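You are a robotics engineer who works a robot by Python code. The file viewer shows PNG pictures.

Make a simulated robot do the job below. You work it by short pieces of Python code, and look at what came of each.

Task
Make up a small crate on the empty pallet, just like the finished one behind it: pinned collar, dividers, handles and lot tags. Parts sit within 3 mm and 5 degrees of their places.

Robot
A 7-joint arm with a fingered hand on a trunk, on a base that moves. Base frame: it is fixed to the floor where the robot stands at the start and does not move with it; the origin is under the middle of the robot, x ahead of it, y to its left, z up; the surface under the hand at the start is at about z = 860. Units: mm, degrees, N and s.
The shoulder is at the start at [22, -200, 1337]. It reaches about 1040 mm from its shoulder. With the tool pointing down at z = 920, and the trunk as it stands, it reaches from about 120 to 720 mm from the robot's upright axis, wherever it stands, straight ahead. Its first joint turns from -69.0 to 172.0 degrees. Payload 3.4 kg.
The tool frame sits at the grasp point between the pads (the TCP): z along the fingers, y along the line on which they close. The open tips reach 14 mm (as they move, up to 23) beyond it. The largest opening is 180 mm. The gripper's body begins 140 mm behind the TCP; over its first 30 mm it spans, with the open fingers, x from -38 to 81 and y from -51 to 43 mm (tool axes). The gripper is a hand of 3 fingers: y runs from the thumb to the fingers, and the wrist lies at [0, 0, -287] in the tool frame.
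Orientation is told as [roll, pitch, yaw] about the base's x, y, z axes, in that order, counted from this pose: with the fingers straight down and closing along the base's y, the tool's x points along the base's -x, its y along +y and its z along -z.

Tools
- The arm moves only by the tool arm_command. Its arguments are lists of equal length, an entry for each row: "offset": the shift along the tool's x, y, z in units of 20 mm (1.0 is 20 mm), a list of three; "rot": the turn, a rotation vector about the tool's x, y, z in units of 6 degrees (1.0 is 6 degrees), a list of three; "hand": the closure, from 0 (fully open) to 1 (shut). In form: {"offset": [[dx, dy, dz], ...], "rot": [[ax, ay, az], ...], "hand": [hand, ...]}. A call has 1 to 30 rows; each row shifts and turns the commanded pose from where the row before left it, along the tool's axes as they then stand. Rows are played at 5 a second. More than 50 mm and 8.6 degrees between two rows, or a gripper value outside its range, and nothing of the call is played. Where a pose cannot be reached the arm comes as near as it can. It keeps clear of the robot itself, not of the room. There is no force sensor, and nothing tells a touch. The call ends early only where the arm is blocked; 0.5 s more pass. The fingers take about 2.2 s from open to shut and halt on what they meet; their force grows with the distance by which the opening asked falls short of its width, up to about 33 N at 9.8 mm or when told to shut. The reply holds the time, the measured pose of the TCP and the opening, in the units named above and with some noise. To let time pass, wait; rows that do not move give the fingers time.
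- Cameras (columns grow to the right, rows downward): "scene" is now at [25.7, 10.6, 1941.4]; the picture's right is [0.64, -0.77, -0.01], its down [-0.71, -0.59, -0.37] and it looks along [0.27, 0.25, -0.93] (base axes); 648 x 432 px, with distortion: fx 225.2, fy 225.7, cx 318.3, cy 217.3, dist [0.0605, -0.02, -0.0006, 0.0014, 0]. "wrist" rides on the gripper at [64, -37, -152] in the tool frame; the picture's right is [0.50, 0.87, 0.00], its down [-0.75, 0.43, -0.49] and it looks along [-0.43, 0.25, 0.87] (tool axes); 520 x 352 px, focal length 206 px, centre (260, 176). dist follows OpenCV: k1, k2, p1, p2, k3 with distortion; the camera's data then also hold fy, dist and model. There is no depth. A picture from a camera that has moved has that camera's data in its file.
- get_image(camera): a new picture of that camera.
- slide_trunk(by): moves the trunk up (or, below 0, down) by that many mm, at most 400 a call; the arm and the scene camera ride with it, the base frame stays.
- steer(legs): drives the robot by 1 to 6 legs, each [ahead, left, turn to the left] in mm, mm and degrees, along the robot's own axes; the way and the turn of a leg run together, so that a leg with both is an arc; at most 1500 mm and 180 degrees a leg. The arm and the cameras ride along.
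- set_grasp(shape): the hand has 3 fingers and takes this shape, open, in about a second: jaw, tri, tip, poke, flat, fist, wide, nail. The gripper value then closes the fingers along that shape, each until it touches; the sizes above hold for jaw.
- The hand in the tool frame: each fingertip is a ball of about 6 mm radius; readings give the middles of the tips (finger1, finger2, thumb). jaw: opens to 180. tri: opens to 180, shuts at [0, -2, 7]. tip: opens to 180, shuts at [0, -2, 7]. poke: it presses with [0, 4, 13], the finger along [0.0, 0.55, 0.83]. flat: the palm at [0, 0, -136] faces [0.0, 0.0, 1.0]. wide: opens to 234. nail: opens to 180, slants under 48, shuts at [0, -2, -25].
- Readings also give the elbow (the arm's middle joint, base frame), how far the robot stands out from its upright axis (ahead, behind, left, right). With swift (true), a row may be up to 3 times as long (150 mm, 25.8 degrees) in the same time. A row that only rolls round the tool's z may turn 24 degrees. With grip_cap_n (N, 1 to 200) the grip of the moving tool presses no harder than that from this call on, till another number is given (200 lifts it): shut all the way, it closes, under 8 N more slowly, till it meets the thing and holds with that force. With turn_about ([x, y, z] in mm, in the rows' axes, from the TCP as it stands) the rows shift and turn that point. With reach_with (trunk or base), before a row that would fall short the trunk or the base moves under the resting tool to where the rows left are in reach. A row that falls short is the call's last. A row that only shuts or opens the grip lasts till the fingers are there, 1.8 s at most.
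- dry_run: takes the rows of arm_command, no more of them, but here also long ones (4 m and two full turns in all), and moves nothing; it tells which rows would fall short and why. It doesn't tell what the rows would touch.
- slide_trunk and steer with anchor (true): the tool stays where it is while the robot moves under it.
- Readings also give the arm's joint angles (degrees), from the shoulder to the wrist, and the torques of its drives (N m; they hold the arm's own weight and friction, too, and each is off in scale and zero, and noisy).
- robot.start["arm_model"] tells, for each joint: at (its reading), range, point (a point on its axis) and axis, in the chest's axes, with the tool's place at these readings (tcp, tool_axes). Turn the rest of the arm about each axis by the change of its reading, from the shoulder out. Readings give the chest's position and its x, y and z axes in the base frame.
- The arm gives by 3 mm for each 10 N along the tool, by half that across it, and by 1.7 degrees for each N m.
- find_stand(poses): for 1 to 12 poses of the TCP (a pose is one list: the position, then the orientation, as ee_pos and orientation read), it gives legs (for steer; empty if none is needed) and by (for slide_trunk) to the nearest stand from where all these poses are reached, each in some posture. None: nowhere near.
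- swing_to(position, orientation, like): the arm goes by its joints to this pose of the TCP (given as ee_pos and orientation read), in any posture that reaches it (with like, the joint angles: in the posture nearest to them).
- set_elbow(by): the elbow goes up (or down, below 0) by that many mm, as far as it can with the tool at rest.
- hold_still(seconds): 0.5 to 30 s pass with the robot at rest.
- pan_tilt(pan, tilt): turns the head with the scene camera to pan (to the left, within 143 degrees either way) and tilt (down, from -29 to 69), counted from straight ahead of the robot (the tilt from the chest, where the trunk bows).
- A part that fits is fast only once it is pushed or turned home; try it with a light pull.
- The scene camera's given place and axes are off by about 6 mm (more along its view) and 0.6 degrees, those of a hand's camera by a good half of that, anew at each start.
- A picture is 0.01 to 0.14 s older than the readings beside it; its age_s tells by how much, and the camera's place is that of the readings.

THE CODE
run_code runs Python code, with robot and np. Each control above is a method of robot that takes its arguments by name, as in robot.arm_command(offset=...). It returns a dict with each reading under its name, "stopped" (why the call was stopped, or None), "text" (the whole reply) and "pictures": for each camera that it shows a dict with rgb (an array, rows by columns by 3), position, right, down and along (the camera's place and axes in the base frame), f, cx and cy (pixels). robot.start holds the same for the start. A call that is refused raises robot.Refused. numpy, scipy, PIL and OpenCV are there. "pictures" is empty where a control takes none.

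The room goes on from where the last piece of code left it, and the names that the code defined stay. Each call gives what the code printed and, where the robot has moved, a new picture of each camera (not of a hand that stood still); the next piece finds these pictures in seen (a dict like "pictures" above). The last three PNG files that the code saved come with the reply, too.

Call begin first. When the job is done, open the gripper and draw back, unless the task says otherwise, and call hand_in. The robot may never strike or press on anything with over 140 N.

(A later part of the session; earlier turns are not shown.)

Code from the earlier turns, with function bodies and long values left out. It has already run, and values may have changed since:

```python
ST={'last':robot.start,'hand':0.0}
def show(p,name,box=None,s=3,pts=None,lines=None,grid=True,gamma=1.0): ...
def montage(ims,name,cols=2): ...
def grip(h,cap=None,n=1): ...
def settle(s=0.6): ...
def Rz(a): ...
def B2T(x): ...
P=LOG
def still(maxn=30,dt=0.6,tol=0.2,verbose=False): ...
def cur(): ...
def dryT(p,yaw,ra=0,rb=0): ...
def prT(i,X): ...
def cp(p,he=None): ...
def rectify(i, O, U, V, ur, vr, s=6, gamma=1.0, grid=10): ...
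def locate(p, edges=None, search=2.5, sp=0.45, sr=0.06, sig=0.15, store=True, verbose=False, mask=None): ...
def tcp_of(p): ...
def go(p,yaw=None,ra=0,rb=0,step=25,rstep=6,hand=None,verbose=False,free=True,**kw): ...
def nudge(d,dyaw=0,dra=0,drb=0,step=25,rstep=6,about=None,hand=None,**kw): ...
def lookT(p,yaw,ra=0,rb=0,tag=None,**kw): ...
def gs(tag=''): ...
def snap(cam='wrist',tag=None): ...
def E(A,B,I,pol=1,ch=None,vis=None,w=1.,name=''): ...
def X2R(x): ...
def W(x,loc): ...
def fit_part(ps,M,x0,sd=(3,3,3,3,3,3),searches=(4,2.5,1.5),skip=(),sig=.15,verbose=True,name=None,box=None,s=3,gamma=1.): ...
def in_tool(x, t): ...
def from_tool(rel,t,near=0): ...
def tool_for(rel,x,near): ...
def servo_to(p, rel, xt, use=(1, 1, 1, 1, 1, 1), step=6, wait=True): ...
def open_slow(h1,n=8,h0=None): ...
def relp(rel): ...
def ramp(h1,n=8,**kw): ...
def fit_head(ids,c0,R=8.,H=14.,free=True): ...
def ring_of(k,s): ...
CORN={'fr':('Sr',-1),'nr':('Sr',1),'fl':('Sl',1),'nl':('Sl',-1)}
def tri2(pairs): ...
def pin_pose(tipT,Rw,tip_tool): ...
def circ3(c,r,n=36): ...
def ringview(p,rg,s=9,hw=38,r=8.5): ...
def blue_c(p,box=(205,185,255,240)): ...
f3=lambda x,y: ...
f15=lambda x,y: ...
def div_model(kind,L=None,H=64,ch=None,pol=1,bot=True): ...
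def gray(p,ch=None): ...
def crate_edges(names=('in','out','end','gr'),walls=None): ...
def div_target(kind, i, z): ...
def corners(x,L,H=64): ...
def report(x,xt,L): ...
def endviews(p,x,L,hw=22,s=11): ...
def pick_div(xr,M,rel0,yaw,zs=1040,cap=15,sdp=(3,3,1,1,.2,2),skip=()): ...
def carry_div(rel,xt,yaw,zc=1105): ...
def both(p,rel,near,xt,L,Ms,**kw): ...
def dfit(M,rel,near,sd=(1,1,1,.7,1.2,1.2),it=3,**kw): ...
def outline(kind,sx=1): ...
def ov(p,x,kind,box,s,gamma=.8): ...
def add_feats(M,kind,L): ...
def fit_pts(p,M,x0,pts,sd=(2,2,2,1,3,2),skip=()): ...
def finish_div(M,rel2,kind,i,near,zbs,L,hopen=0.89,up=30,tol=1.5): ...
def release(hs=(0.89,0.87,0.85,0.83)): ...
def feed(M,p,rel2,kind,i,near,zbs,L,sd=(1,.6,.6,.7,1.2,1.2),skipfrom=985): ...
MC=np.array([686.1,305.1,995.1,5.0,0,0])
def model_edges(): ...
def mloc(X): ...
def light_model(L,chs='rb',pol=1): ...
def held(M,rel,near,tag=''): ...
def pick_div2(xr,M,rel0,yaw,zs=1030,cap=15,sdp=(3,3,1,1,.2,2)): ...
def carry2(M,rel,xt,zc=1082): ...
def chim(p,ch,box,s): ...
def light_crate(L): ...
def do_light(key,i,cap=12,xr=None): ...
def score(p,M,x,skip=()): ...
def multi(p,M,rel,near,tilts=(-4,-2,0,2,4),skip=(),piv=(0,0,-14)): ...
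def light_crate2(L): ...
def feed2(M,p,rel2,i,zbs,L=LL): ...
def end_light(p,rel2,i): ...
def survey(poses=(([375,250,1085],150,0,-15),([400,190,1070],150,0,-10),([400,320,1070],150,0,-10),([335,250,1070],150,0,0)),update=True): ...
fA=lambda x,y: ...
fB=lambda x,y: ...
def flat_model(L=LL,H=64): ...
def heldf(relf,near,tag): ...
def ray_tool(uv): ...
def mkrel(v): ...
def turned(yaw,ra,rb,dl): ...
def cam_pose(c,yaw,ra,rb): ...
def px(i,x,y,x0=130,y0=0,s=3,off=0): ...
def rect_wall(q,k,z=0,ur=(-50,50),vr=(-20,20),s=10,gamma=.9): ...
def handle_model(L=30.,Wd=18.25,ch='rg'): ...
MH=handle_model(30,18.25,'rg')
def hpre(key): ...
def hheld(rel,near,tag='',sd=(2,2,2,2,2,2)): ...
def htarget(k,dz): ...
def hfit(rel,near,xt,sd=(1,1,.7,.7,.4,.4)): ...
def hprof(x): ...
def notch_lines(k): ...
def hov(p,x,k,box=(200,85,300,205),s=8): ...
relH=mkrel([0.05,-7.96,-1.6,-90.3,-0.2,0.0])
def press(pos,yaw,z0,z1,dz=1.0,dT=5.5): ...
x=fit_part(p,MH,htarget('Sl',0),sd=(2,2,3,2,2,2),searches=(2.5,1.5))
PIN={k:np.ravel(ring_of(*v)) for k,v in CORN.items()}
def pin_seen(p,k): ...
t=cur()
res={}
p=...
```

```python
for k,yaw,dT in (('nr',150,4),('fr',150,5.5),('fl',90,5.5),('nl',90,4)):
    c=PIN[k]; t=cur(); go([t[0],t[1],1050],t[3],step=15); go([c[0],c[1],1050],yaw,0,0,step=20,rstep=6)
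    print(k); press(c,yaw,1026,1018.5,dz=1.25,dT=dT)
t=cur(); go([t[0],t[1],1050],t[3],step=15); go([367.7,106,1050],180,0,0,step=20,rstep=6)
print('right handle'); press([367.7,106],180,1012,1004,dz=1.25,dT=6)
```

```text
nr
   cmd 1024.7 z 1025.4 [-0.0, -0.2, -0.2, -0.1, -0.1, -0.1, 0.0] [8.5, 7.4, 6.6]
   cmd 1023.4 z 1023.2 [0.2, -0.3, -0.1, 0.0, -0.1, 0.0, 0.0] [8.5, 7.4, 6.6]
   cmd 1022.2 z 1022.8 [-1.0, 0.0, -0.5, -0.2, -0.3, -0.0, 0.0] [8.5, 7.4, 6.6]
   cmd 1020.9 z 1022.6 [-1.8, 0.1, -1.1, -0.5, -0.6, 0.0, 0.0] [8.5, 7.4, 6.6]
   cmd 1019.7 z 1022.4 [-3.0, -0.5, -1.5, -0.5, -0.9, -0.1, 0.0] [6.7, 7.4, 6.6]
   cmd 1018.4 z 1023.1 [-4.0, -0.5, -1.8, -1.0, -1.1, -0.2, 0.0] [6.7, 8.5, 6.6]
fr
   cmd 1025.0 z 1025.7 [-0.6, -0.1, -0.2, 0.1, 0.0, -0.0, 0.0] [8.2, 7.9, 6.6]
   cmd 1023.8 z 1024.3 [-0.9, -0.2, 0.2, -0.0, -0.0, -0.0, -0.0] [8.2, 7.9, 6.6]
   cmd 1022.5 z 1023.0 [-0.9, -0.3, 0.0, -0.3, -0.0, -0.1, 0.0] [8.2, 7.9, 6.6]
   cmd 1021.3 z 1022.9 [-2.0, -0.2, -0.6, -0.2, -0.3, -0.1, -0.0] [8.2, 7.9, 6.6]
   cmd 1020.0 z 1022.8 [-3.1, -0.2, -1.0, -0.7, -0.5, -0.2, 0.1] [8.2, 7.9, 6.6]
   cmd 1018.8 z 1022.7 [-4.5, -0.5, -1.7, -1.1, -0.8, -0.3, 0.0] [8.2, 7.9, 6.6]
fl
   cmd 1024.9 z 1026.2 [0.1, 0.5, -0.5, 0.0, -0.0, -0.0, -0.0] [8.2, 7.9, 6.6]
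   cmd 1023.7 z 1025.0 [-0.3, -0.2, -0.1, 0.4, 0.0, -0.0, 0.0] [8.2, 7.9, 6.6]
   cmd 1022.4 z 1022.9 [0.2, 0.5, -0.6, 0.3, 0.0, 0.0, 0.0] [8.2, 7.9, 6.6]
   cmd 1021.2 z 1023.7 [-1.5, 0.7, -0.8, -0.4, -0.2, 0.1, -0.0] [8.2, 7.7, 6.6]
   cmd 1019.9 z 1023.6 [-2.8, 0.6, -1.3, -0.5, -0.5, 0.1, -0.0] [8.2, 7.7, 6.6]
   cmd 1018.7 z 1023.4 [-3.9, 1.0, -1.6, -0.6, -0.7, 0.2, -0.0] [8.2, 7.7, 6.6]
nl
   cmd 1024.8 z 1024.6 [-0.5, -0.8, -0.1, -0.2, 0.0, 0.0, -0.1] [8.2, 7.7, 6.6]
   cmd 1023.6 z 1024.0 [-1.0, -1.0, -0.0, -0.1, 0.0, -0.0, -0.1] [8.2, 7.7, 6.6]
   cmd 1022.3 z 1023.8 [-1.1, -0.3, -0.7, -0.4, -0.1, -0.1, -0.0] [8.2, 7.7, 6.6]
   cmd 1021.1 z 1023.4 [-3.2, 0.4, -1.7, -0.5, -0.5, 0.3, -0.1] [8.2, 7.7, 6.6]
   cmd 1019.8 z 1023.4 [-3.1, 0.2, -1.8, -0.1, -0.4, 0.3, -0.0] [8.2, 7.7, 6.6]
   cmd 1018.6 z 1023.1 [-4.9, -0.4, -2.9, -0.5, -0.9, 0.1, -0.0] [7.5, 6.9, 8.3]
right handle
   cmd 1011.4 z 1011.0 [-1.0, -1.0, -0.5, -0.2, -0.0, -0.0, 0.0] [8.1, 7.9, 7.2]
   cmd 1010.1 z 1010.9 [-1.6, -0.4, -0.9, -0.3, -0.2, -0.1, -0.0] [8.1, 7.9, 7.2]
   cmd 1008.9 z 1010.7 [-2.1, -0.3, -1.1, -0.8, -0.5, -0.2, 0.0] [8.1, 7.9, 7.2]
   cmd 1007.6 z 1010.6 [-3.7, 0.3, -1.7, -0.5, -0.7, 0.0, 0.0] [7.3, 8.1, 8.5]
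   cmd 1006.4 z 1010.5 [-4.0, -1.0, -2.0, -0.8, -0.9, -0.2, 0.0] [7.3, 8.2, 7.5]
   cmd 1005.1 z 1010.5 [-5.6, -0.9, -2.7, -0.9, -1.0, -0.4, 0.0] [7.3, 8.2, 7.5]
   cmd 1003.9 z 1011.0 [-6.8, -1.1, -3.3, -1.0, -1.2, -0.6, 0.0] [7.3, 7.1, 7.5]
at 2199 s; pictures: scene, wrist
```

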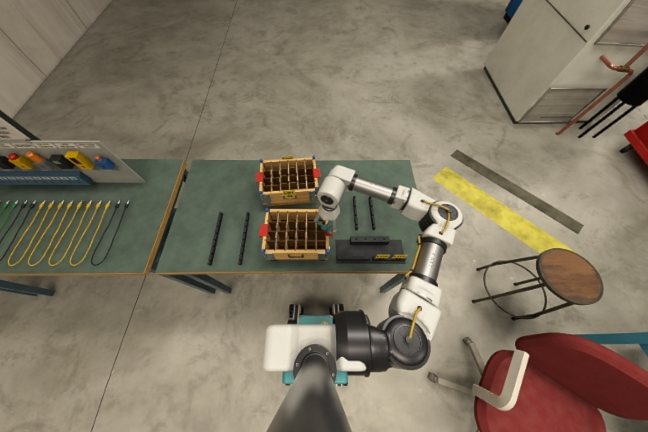

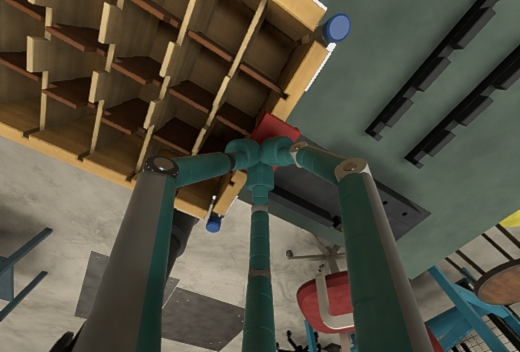

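```python
t=cur(); go([t[0],t[1],1060],t[3],step=15); grip(0.5)
VT=[]
go([470,250,1060],150,0,0,step=20,rstep=8)
VT.append(lookT([455,250,1040],150,0,0,tag='holder far'))
VT.append(lookT([478,250,1030],90,0,0,tag='holder far',rstep=8))
go([300,250,1060],200,0,0,step=20,rstep=8)
VT.append(lookT([258,250,1030],270,0,0,tag='holder near',rstep=8))
VT.append(lookT([255,250,1030],330,0,0,tag='holder near',rstep=8))
for q in VT: locate(q,crate_edges(('in','out','gr')),search=2.0)
montage([show(q,None,(170,60,350,220),4.5,gamma=.8) for q in VT[:2]],'a.png',2)
montage([show(q,None,(170,60,350,220),4.5,gamma=.8) for q in VT[2:]],'b.png',2)
```

```text
552 holder far t 2208.1 [ 455.5  251.7 1040.5  149.9    0.1    0.2] j [88, 10, -87, 70, -93, 92, 1]
553 holder far t 2211.3 [ 478.6  249.4 1029.4   90.1    0.3    0.1] j [87, 8, -86, 65, -95, 91, 56]
554 holder near t 2219.3 [ 256.7  249.8 1029.1  269.9   -0.    -0.1] j [87, 14, -89, 106, -93, 91, -88]
555 holder near t 2222.4 [ 255.5  250.4 1030.7  330.2    0.2   -0. ] j [88, 14, -90, 107, -93, 90, -147]
at 2222 s; pictures: scene, wrist, a.png, b.png
```

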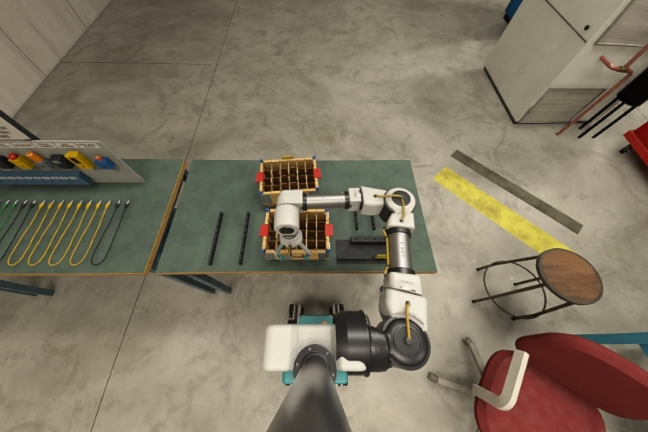

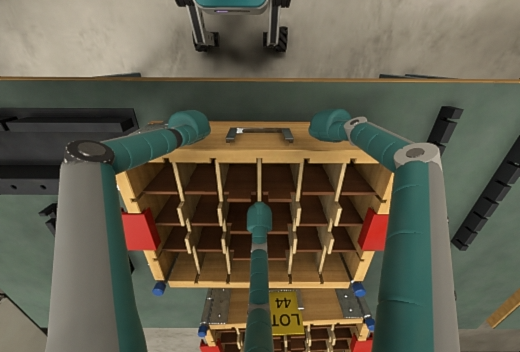

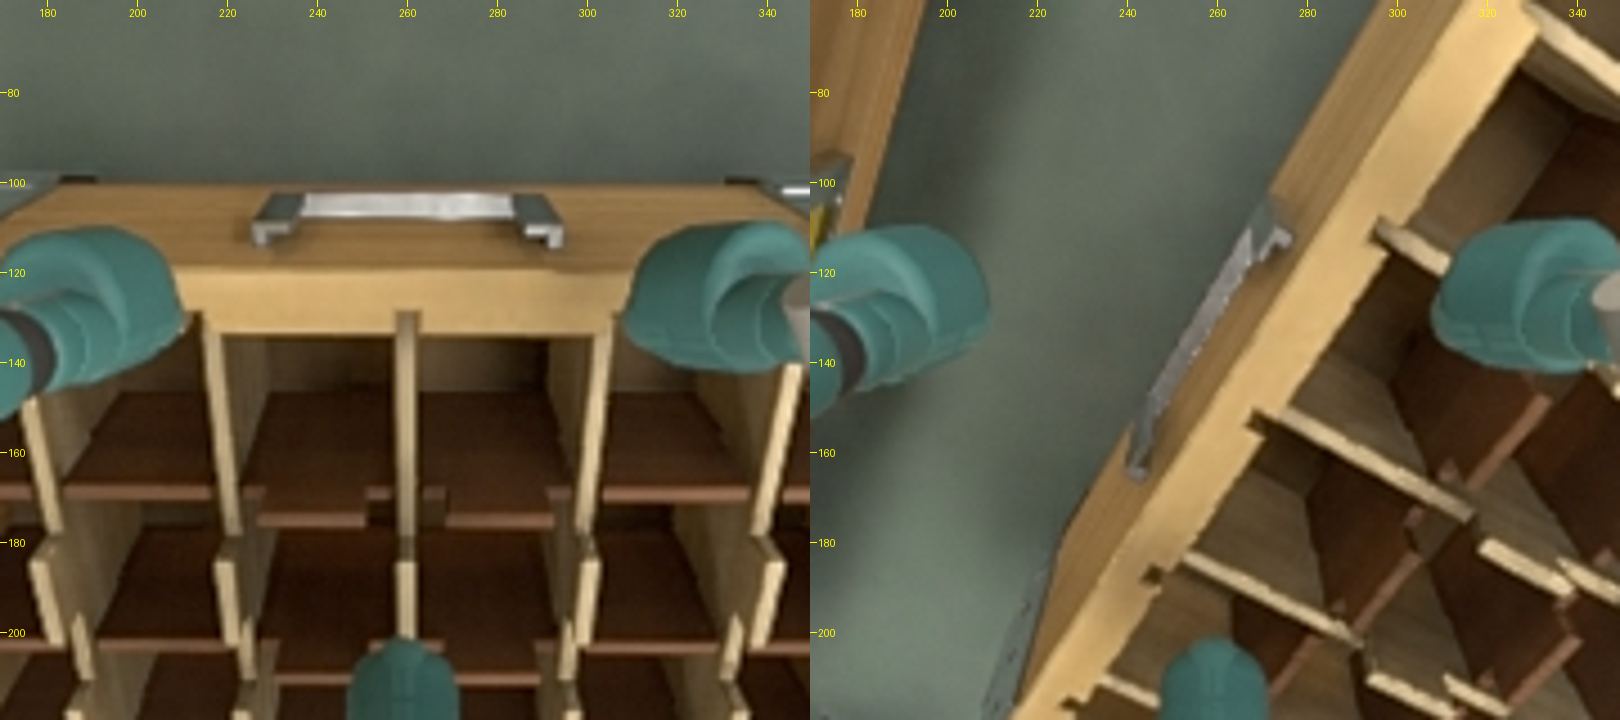

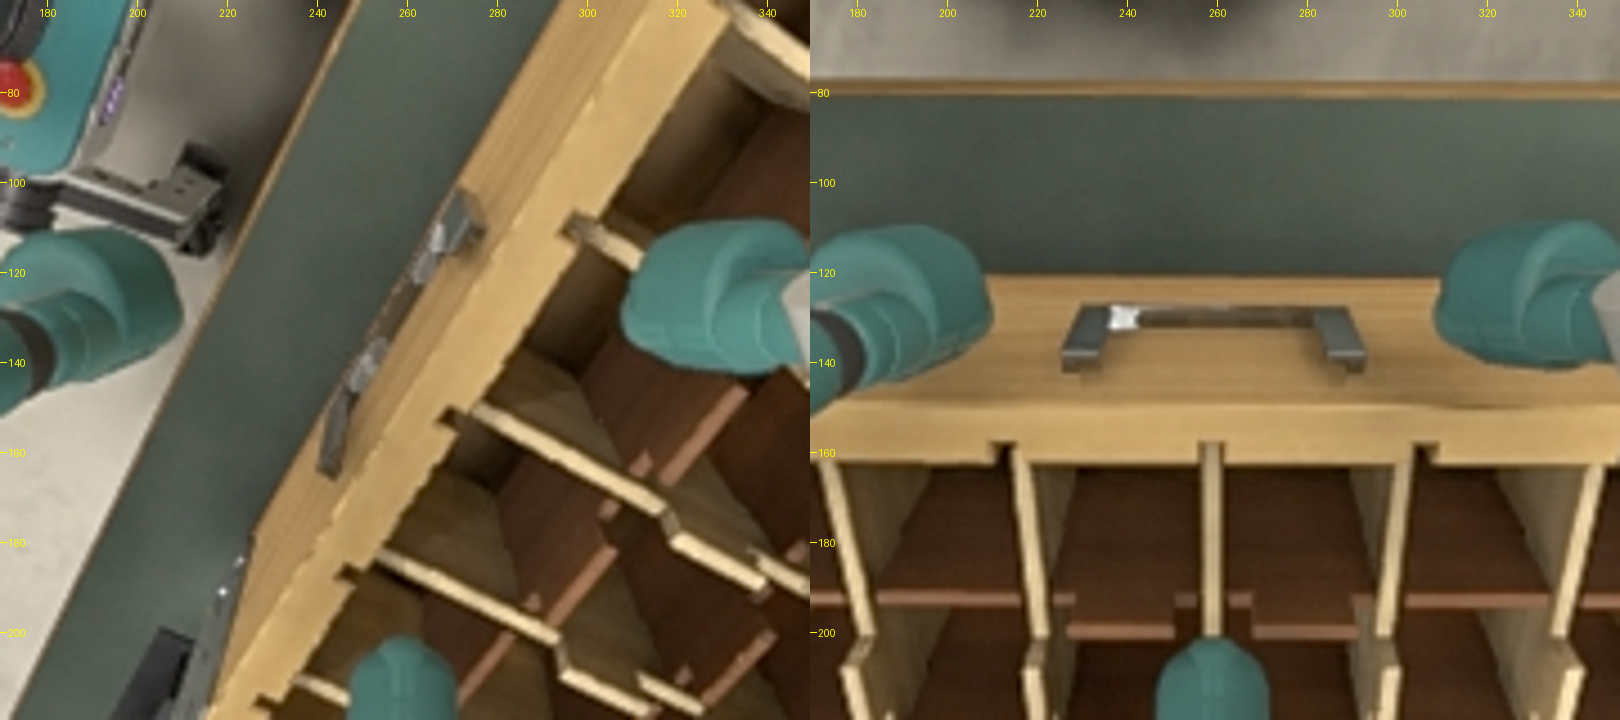

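```python
ims=[]
for q,k in zip(VT,('Lf','Lf','Ln','Ln')):
    ims.append(rect_wall(q,k,-20,ur=(-45,45),vr=(-22,0),s=11,gamma=.8))
montage(ims,'a.png',1)
```

```text
at 2222 s; pictures: a.png
```

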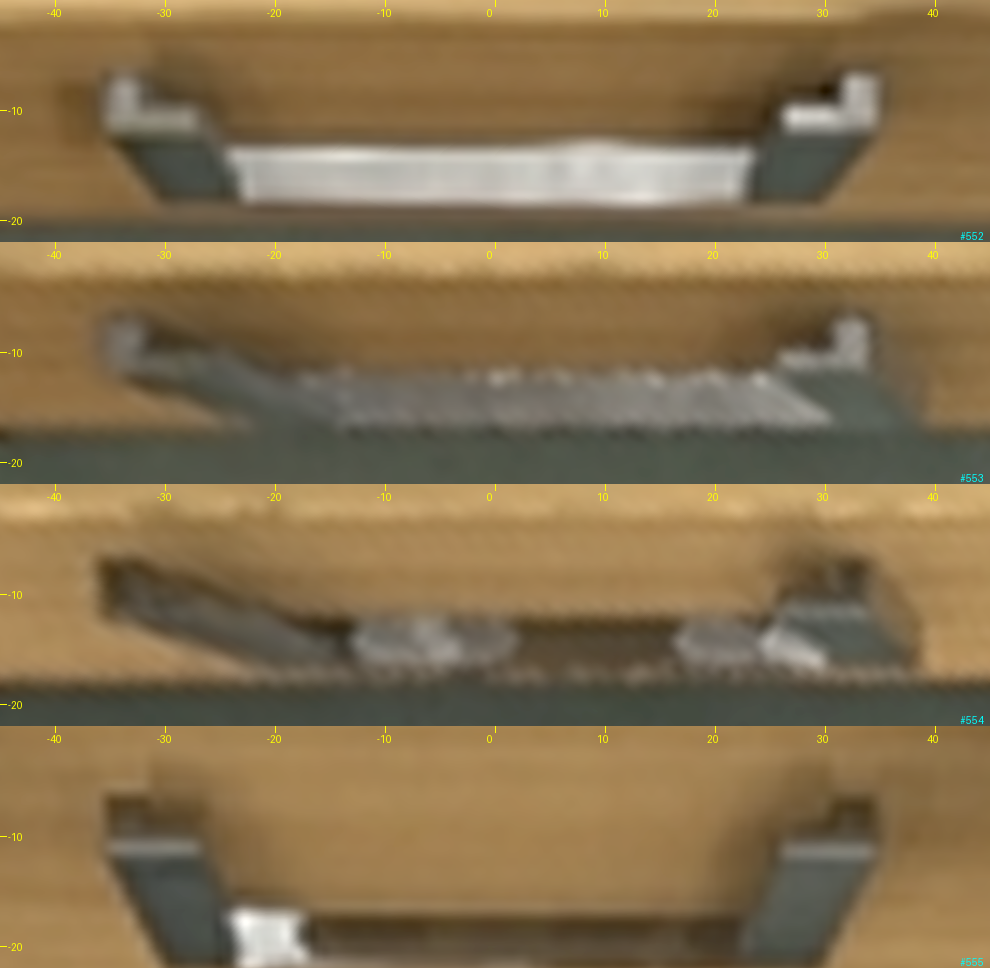

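```python
go([300,150,1070],200,0,0,step=20,rstep=8)
go([290,-180,1060],150,0,0,step=25,rstep=8,verbose=True); print(B2T(np.array(ST['last']['elbow'])))
VG=[]
VG.append(lookT([270,-180,975],150,0,0,tag='tags'))
VG.append(lookT([235,-180,965],150,0,30,tag='tags',rstep=5))
go([270,-170,985],120,0,0,step=15)
VG.append(lookT([270,-170,965],90,0,0,tag='tags')); print(B2T(np.array(ST['last']['elbow'])))
montage([show(q,None,(130,20,390,200),3.5,gamma=.8) for q in VG[:2]],'a.png',2)
montage([show(q,None,(160,0,400,220),4,gamma=.8) for q in VG[2:]],'b.png',1)
```

```text
t 2232.4 [ 290.1 -180.5 1060.4  150.    -0.3   -0.1] off [ 0.1 -0.5  0.4 -0.  -0.3 -0.1] j [86, 79, -84, 116, -90, 92, -23]
[  22.  -410.4 1339.1]
556 tags t 2234.6 [ 269.7 -180.4  976.6  150.1   -0.1   -0. ] j [78, 81, -88, 118, -97, 82, -22]
557 tags t 2237.5 [ 234.3 -180.3  963.7  149.8    0.1   30. ] j [77, 67, -93, 97, -82, 101, -29]
558 tags t 2243.2 [ 269.  -169.   965.5   89.8    0.1   -0. ] j [76, 80, -87, 119, -98, 81, 40]
[  18.1 -412.2 1313.5]
at 2243 s; pictures: scene, wrist, a.png, b.png
```

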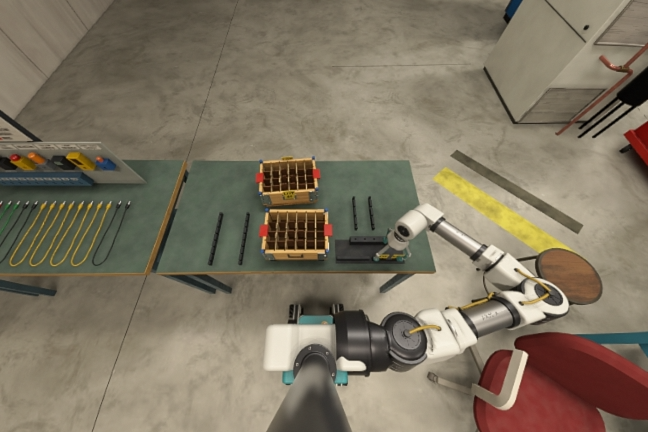

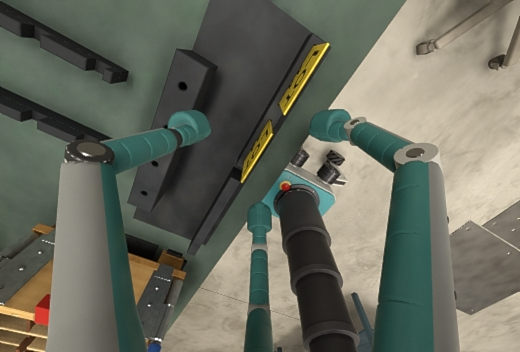

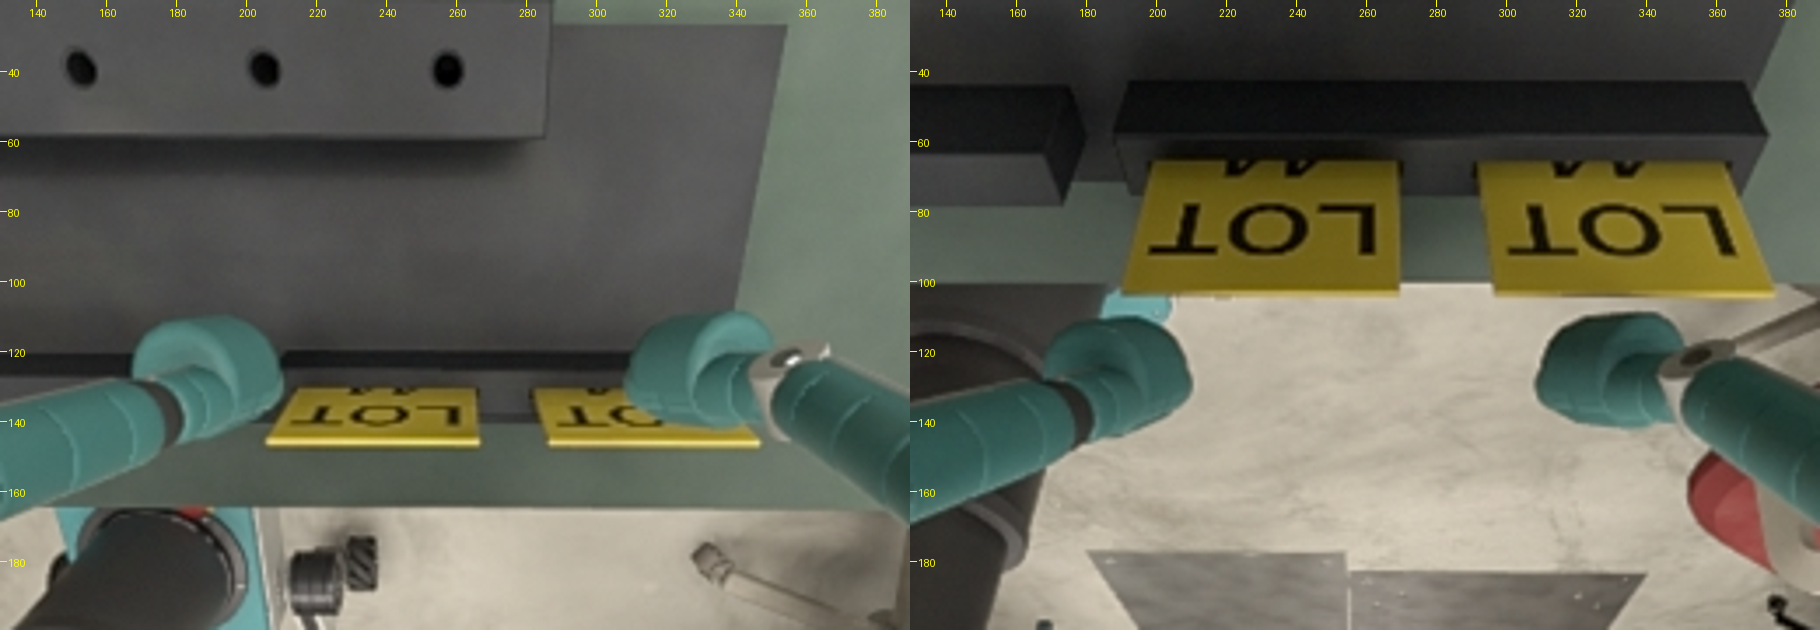

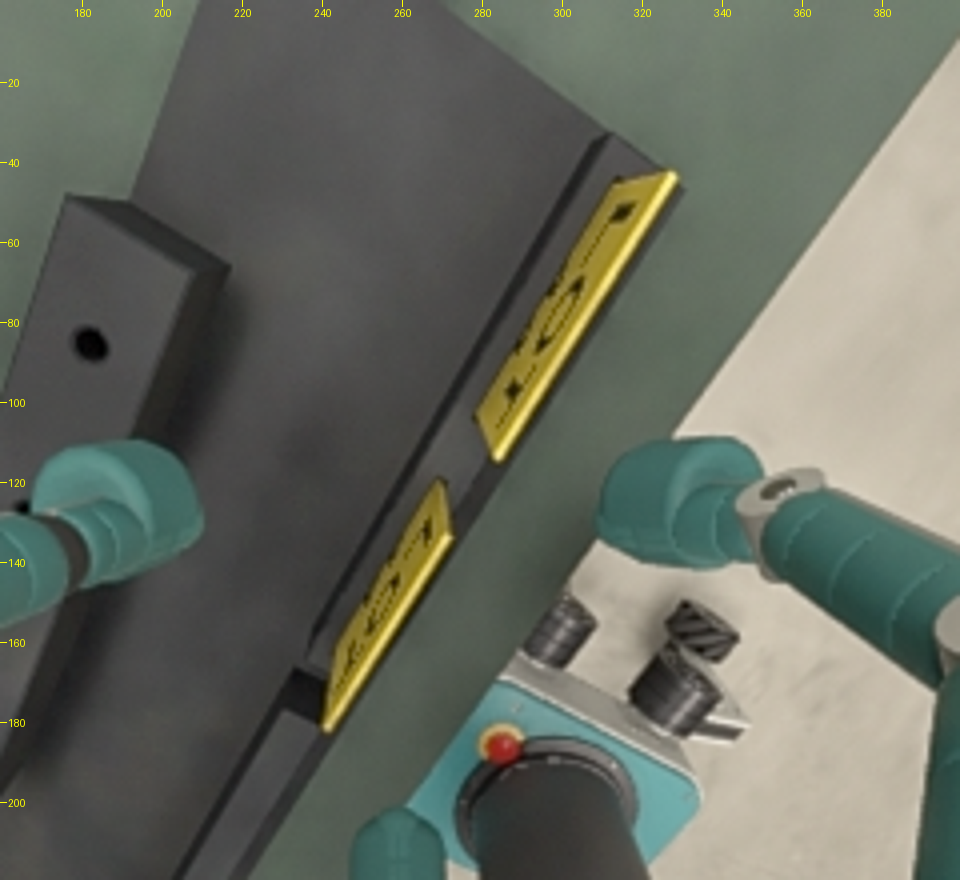

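```python
A,B,C=VG
f1=lambda x,y:(130+x/3.5-.5,20+y/3.5-.5); f2=lambda x,y:(130+(x-910)/3.5-.5,20+y/3.5-.5); f3=lambda x,y:(160+x/4-.5,y/4-.5)
for k,v in {'T1 left':[(A,f1(266,443)),(B,f2(1122,293)),(C,f3(327,730))],'T1 right':[(A,f1(480,443)),(B,f2(1400,294)),(C,f3(448,535))],'T2 left':[(A,f1(548,443)),(B,f2(1495,294)),(C,f3(498,460))],'T2 right':[(A,f1(760,444)),(B,f2(1775,295)),(C,f3(674,173))]}.items(): print(k,tri2(v))
ims=[rectify(B,[269.3,0,0],[0,-1,0],[0,0,1],(100,275),(860,945),s=5,gamma=.8)]
q=VT[3]; R5=Rz(MC[3])
ims.append(rectify(P[27],np.array(MC[:3])+R5@[-112.4,0,0],R5@[0,-1,0],[0,0,1],(-85,90),(-65,25),s=5,gamma=.8))
ims.append(rectify(P[28],np.array(MC[:3])+R5@[-112.4,0,0],R5@[0,-1,0],[0,0,1],(-85,90),(-65,25),s=5,gamma=.8))
ims.append(rectify(q,np.array(MC[:3])+R5@[-112.4,0,0],R5@[0,-1,0],[0,0,1],(-85,90),(-65,25),s=5,gamma=.8))
montage(ims,'a.png',2)
```

```text
T1 left (array([ 266.8, -127.4,  933.8]), np.float64(1.0115566059282766))
T1 right (array([ 267.2, -187.4,  934.4]), np.float64(0.2694055445489005))
T2 left (array([ 266.8, -207.2,  933.9]), np.float64(0.7341159970601288))
T2 right (array([ 267.1, -267. ,  934.2]), np.float64(0.10930699940629905))
at 2243 s; pictures: a.png
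```

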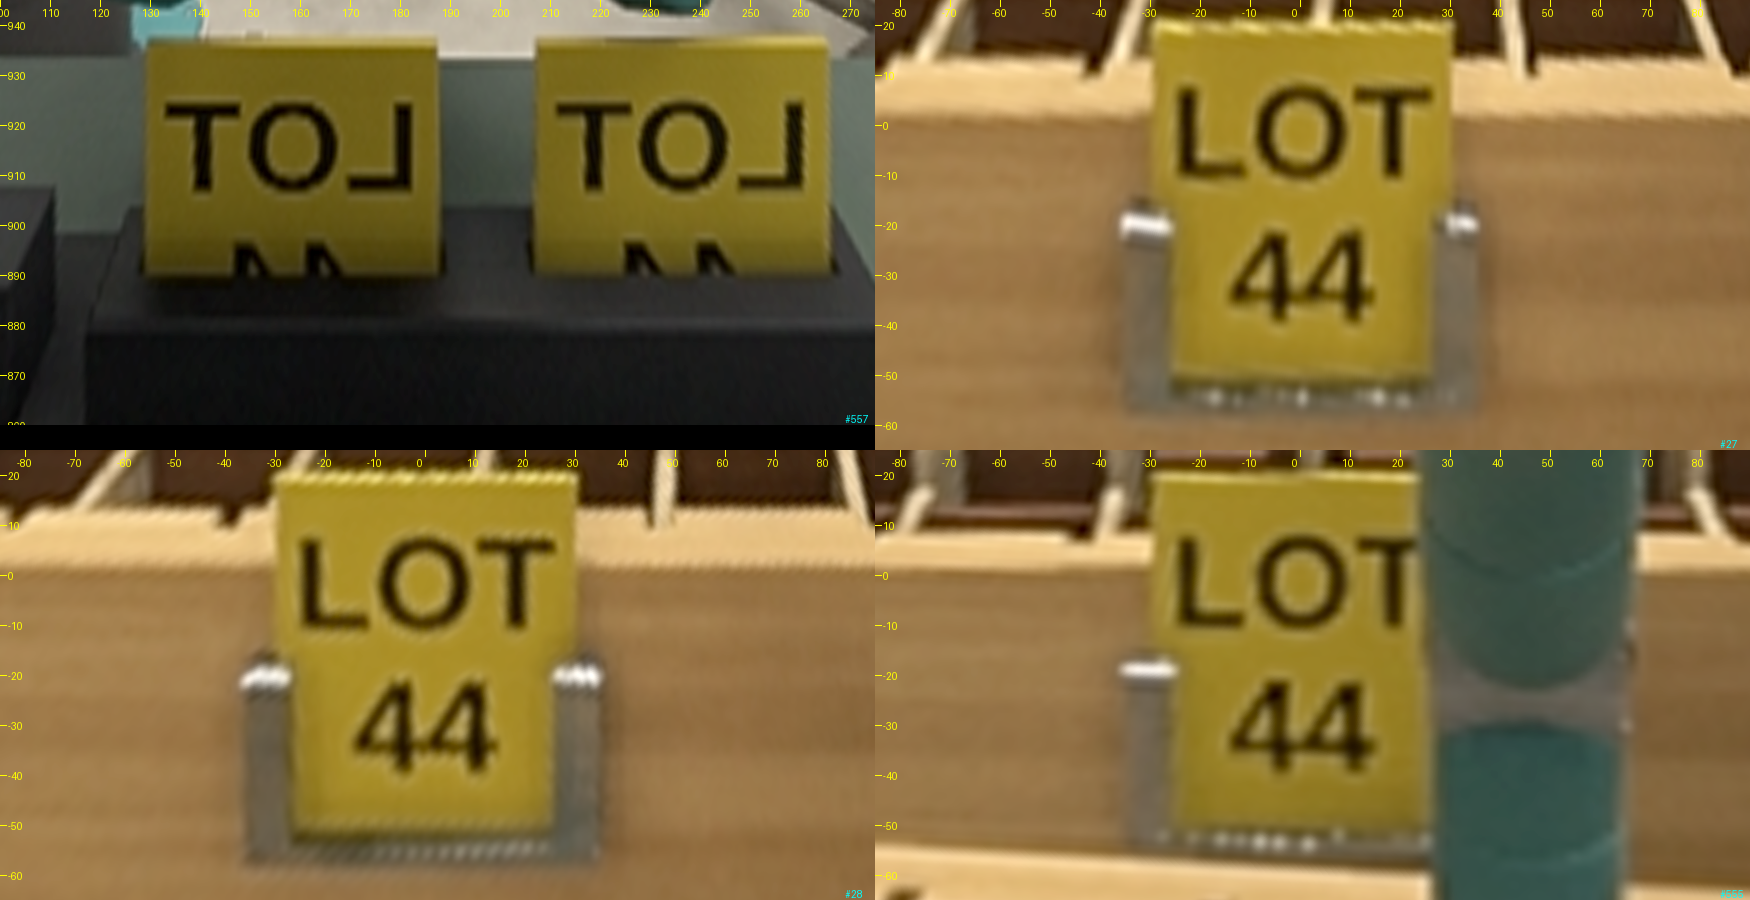

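```python
_gray1=gray
def gray(p,ch=None):
    if ch=='Y':
        if '_gY' not in p:
            im=p['rgb'].astype(float); p['_gY']=im[...,1]-1.6*im[...,2]
        return p['_gY']
    return _gray1(p,ch)
def tag_model(h=1.,Wd=30.,H=70.):
    M=[]; c=[0,0,-35]
    for s in (1,-1):
        n=np.array([s,0,0.])
        for y0,y1 in ((-Wd+2,-1),(1,Wd-2)):
            M.append(E([-s*h,y0,0],[-s*h,y1,0],[s*h,0,-35],1,'Y',vis=n,name='top'))
            M.append(E([s*h,y0,-H],[s*h,y1,-H],[s*h,0,-35],1,'Y',vis=n,name='bot'))
        for sy in (1,-1):
            for z0,z1,nm in ((-3,-36,'sideU'),(-38,-H+3,'sideL')):
                e=E([0,sy*Wd,z0],[0,sy*Wd,z1],[0,0,-35],1,'Y',vis=n,name=nm); e['s']=s; e['sy']=sy; M.append(e)
    return M
def tag_M(p,x,h=1.):
    cam=(B2T(cp(p)['position'])-x[:3])@X2R(x); M=tag_model(h)
    for e in M:
        if 'sy' in e: e['P'][:2,0]=(-e['s']*h) if cam[1]*e['sy']>30 else e['s']*h
    return M
def tfit(p,x,**kw): return fit_part(p,tag_M(p,np.array(x,float)),x,**kw)
def tag_out(x,xs=1.): return W(x,np.array([[xs,-30,0],[xs,30,0],[xs,30,-70],[xs,-30,-70],[xs,-30,0],[-xs,-30,0],[-xs,30,0],[xs,30,0]]))
TR={'T1':np.array([267.0,-157.4,934.1,180,0,0]),'T2':np.array([267.0,-237.1,934.1,180,0,0])}
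for q in VG:
    for k in TR: print(q['id'],k,end=' '); tfit(q,TR[k],sd=(2,2,2,2,.3,1),skip=('bot','sideL'),searches=(2.5,1.5))
RELT=(np.array([0,-2.2,3.8]),Rz(-90))
go([268,-160,1000],90,0,0,step=15); grip(0.87)
t1=tool_for(RELT,TR['T1'],270); print(t1,dryT(t1[:3],*t1[3:]))
go([t1[0],t1[1],1000],270,0,0,rstep=8)
go([t1[0],t1[1],962],270,0,0,step=12,verbose=True)
p=snap(); x=tfit(p,TR['T1'],sd=(2,2,.7,2,.3,1),skip=('bot','sideL'),searches=(2.5,1.5)); print(relp(in_tool(x,tcp_of(p))))
show(p,'a.png',(180,70,340,210),6,lines=[prT(p,tag_out(x))])
```

```text
556 T1 fit [268.32, -159.25, 933.09, 180.06, -0.03, 0.15] sd [0.71, 0.57, 1.81, 0.29, 0.29, 0.88] n 6 rms 0.09
556 T2 fit [267.91, -235.78, 931.72, 179.99, 0.05, 0.14] sd [0.64, 0.4, 1.65, 0.29, 0.3, 1.0] n 7 rms 0.85
557 T1 fit [265.01, -157.27, 931.49, 180.19, -0.23, 1.42] sd [0.33, 0.11, 0.4, 0.34, 0.23, 0.75] n 8 rms 0.57
557 T2 fit [264.68, -238.39, 931.0, 179.91, -0.01, 0.44] sd [0.44, 0.19, 0.57, 0.42, 0.26, 0.57] n 8 rms 1.11
558 T1 fit [268.56, -158.13, 933.6, 180.01, -0.04, 0.66] sd [0.4, 0.88, 1.91, 0.26, 0.3, 0.94] n 6 rms 0.95
558 T2 fit [267.5, -235.71, 929.42, 179.95, -0.05, 1.07] sd [0.27, 0.26, 1.32, 0.26, 0.29, 0.73] n 8 rms 0.66
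[ 269.2 -157.4  930.3  270.     0.     0. ] every row is in reach
t 2255.1 [ 270.3 -157.5  962.4  269.9    0.1    0.2] off [ 1.1 -0.1  0.4 -0.1  0.1  0.2] j [71, 78, -84, 119, -100, 81, -138]
fit [266.27, -155.81, 934.05, 179.86, -0.02, 0.14] sd [0.16, 0.41, 0.7, 0.3, 0.3, 0.86] n 6 rms 0.85
[-1.53, -3.56, -28.92, -89.96, 0.07, -0.12]
at 2255 s; pictures: scene, wrist, a.png
```

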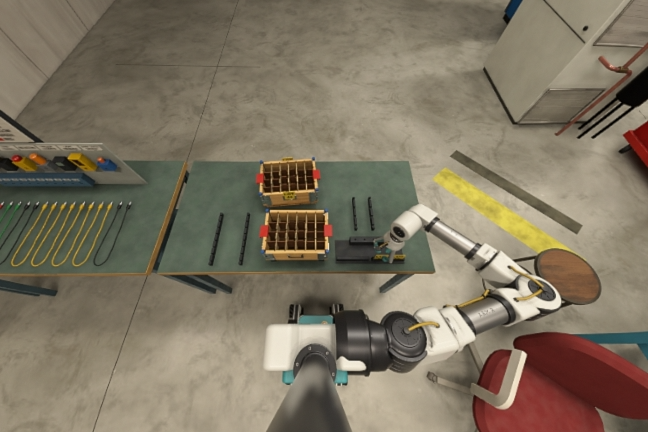

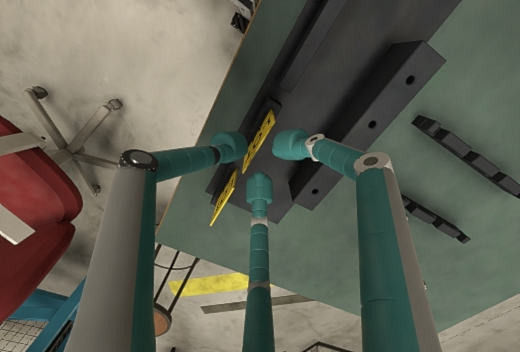

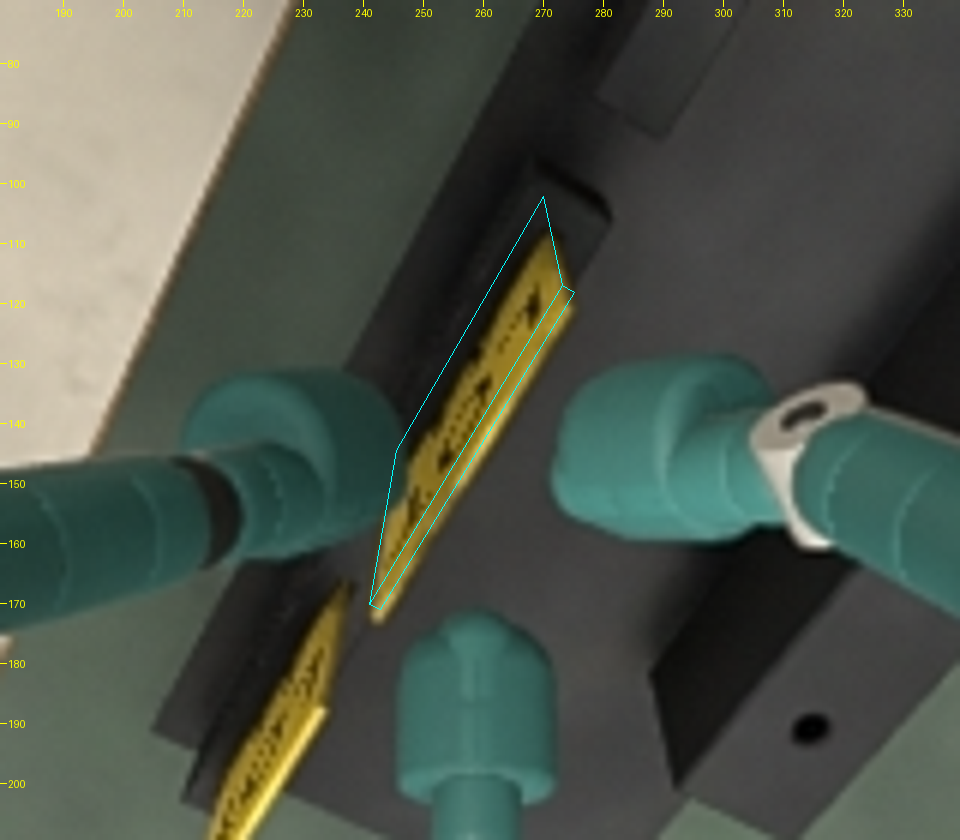

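```python
def tag_M(p,x,h=1.,ch='r'):
    cam=(B2T(cp(p)['position'])-x[:3])@X2R(x); M=tag_model(h)
    for e in M:
        e['ch']=ch
        if 'sy' in e: e['P'][:2,0]=(-e['s']*h) if cam[1]*e['sy']>30 else e['s']*h
    sy=-np.sign(cam[1])
    M.append(E([-1.1,sy*30,0],[1.1,sy*30,0],[0,0,0],1,ch,w=1.5,name='tip'))
    return M
def tfit(p,x,ch='r',**kw):
    for i in range(2):
        v=kw.get('verbose',True); k2=dict(kw); k2['verbose']=v and i==1
        x1=fit_part(p,tag_M(p,np.array(x,float),ch=ch),x,**k2)
        if i==0: break
    return x1
for q in VG+[p]:
    for k in TR:
        x=tfit(q,TR[k],sd=(2,2,1,2,.3,1),skip=('bot','sideL'),searches=(3,1.5),verbose=False); print(q['id'],k,x.round(2),fit_part.sd.round(2),[e['name'] for e,_,_ in fit_part.last[0][1]])
x=tfit(p,TR['T1'],sd=(2,2,.7,2,.3,1),skip=('bot','sideL'),searches=(3,1.5),verbose=False); print(relp(in_tool(x,tcp_of(p))))
show(p,'a.png',(220,90,300,190),9,lines=[prT(p,tag_out(x))],pts=np.concatenate([o[1] for o in fit_part.last[0][1]]))
```

```text
556 T1 [ 267.3 -157.1  934.3  180.2    0.     0.1] [0.3 0.2 0.7 0.3 0.3 0.7] ['top', 'top', 'sideU', 'sideU', 'tip']
556 T2 [ 267.1 -237.2  933.4  179.9    0.1    0.1] [0.3 0.3 0.7 0.3 0.3 0.9] ['top', 'top', 'sideU', 'sideU', 'tip']
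557 T1 [ 265.9 -158.   934.1  180.2   -0.1   -0.5] [0.3 0.1 0.4 0.4 0.2 0.7] ['top', 'top', 'sideU', 'sideU']
557 T2 [ 267.7 -237.7  933.7  177.6    0.1    0.3] [0.4 0.2 0.4 0.4 0.3 0.5] ['top', 'top', 'sideU', 'sideU', 'tip']
558 T1 [ 267.  -156.9  934.   180.    -0.    -0. ] [0.2 0.5 0.8 0.2 0.3 0.5] ['top', 'top', 'sideU', 'sideU', 'tip']
558 T2 [ 266.9 -237.1  933.7  180.    -0.     0.2] [0.2 0.2 0.7 0.2 0.3 0.5] ['top', 'top', 'sideU', 'sideU', 'tip']
559 T1 [ 267.5 -158.3  933.5  180.1    0.     0.1] [0.2 0.4 0.8 0.2 0.3 0.5] ['top', 'top', 'sideU', 'sideU', 'tip']
559 T2 [ 267.3 -240.6  934.7  180.1    0.     0.7] [0.2 1.2 1.  0.3 0.3 0.7] ['top', 'top', 'sideU']
[0.83, -2.38, -29.22, -89.7, 0.05, -0.07]
at 2255 s; pictures: a.png
```

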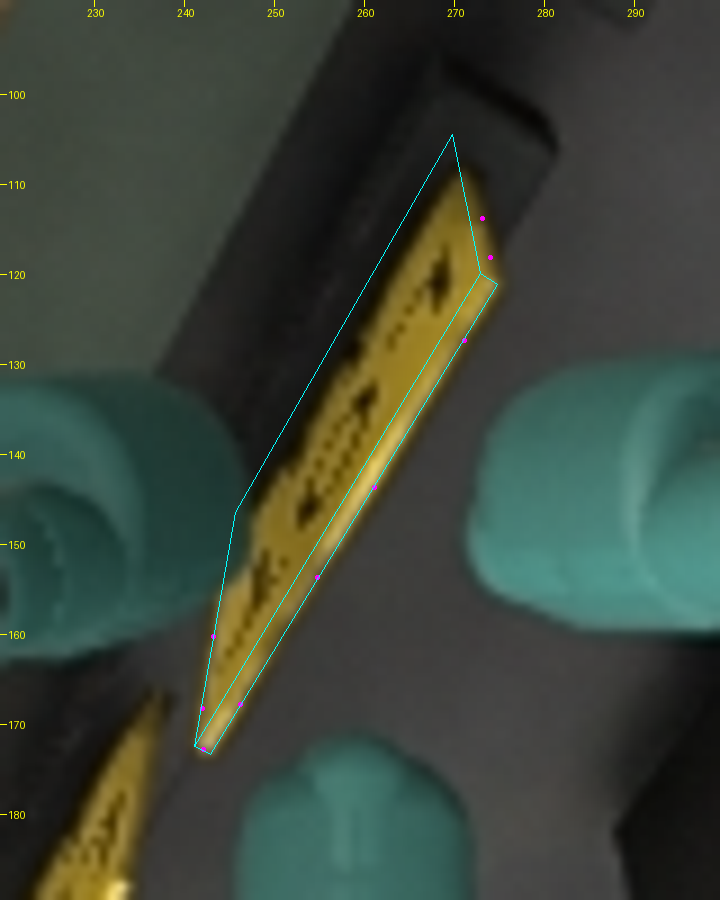

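```python
RELT=(np.array([0,-2.0,3.8]),Rz(-90))
def theld(rel,near,tag='',sd=(1.5,1,1.5,1.5,2,2),skip=(),ch='r'):
    p=snap(); t=tcp_of(p); x=tfit(p,from_tool(rel,t,near),ch=ch,verbose=False,sd=sd,searches=(3,1.5),skip=skip); r=in_tool(x,t)
    print('  ',tag,'w',ST['last']['grip_width'],ST['last']['fingertips'],'rel',relp(r),'sd',fit_part.sd.round(2).tolist()); return p,x,r
def tov(p,x,box=(220,90,300,200),s=7): return show(p,None,box,s,gamma=.8,lines=[prT(p,tag_out(x))])
def tpick(p,x,key):
    xr=TR[key]; kw=dict(sd=(1.5,1.5,.6,1,.3,.7),skip=('bot','sideL'),searches=(3,1.5),verbose=False)
    servo_to(p,(RELT[0]+[0,0,-14],RELT[1]),np.r_[x[:2],xr[2],x[3],0,0],use=(1,1,1,1,0,0),step=6)
    p=snap(); x=tfit(p,x,**kw); print('mid',relp(in_tool(x,tcp_of(p))))
    servo_to(p,RELT,np.r_[x[:2],xr[2],x[3],0,0],use=(.8,.8,1,.8,0,0),step=5)
    p=snap(); x=tfit(p,x,**kw); r=in_tool(x,tcp_of(p)); print('down',relp(r),cur()); ims=[tov(p,x)]
    if abs(r[0][1]+2)>0.8 or abs(r[0][0])>1.3:
        servo_to(p,RELT,np.r_[x[:2],xr[2],x[3],0,0],use=(.8,.8,0,0,0,0),step=5)
        p=snap(); x=tfit(p,x,**kw); r=in_tool(x,tcp_of(p)); print('down2',relp(r),cur())
    ramp(1.0,n=7,grip_cap_n=10); settle(.8)
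    p,x,r=theld(r,180,'grip',skip=('bot','sideL'),sd=(1,1,.7,1,1,.5))
    nudge([0,0,12],step=3); still(dt=.5)
    p,x,r=theld(r,180,'lift12',skip=('bot','sideL'),sd=(1,1,1,1,1,1)); ims.append(tov(p,x))
    return r,ims
rel,ims=tpick(p,x,'T1')
montage(ims,'a.png',3)
```

```text
mid [-0.55, -2.5, -9.93, -90.04, -0.46, -0.14]
down [0.82, -1.53, 1.76, -90.19, -0.17, -0.05] [ 268.8 -157.4  931.8  270.3    0.3   -0.3]
   grip w 6.7 [[4.2, 3.2, 5.4], [-4.1, 3.2, 5.0], [-0.1, -6.7, 5.9]] rel [1.62, -2.24, 2.02, -90.02, 0.22, 0.55] sd [0.22, 0.38, 0.59, 0.26, 0.77, 0.38]
   lift12 w 6.7 [[4.2, 3.2, 5.4], [-4.1, 3.2, 5.0], [-0.1, -6.7, 5.9]] rel [1.82, -2.31, 2.13, -89.98, 0.49, 0.96] sd [0.25, 0.43, 0.73, 0.28, 0.81, 0.5]
at 2265 s; pictures: scene, wrist, a.png
```

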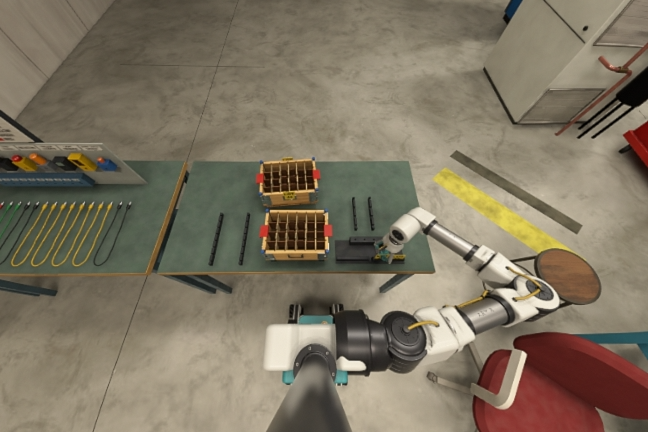

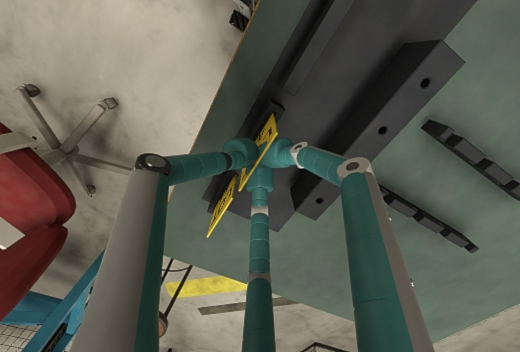

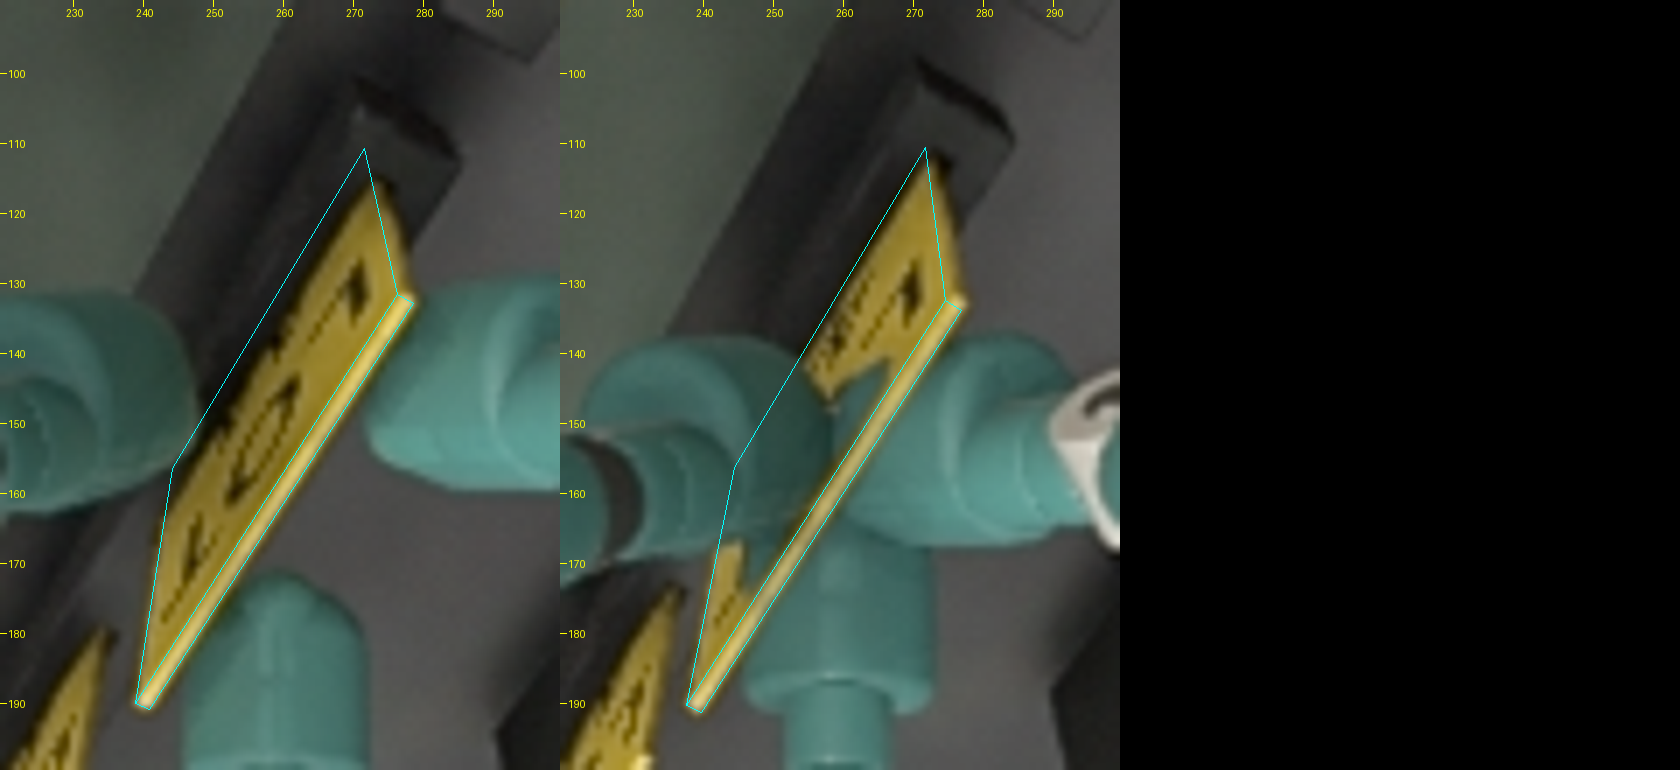

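```python
nudge([0,0,8],step=3); still(dt=.5); settle(3)
p,x,rel=theld(rel,180,'lift20',skip=('bot','sideL'),sd=(1,1,1,1,1,1)); ims=[tov(p,x)]
nudge([0,0,25],step=5); still(dt=.5)
p,x,rel=theld(rel,180,'lift45'); ims.append(tov(p,x))
go([300,-130,1010],270,0,0,step=8)
p,x,rel=theld(rel,180,'moved'); ims.append(tov(p,x))
montage(ims,'a.png',3)
```

```text
lift20 w 6.7 [[4.2, 3.2, 5.4], [-4.1, 3.2, 5.0], [-0.1, -6.7, 5.9]] rel [1.56, -2.38, 2.34, -90.05, 0.78, 0.88] sd [0.25, 0.43, 0.73, 0.28, 0.8, 0.49]
   lift45 w 6.7 [[4.2, 3.2, 5.4], [-4.1, 3.2, 5.0], [-0.1, -6.7, 5.9]] rel [1.89, -2.23, 1.82, -89.97, 0.16, 0.45] sd [0.25, 0.42, 0.69, 0.21, 0.52, 0.18]
   moved w 6.7 [[4.2, 3.2, 5.4], [-4.1, 3.2, 5.0], [-0.1, -6.7, 5.9]] rel [1.49, -2.12, 1.75, -90.26, 0.26, -0.55] sd [0.26, 0.4, 0.7, 0.22, 0.48, 0.19]
at 2276 s; pictures: scene, wrist, a.png
```

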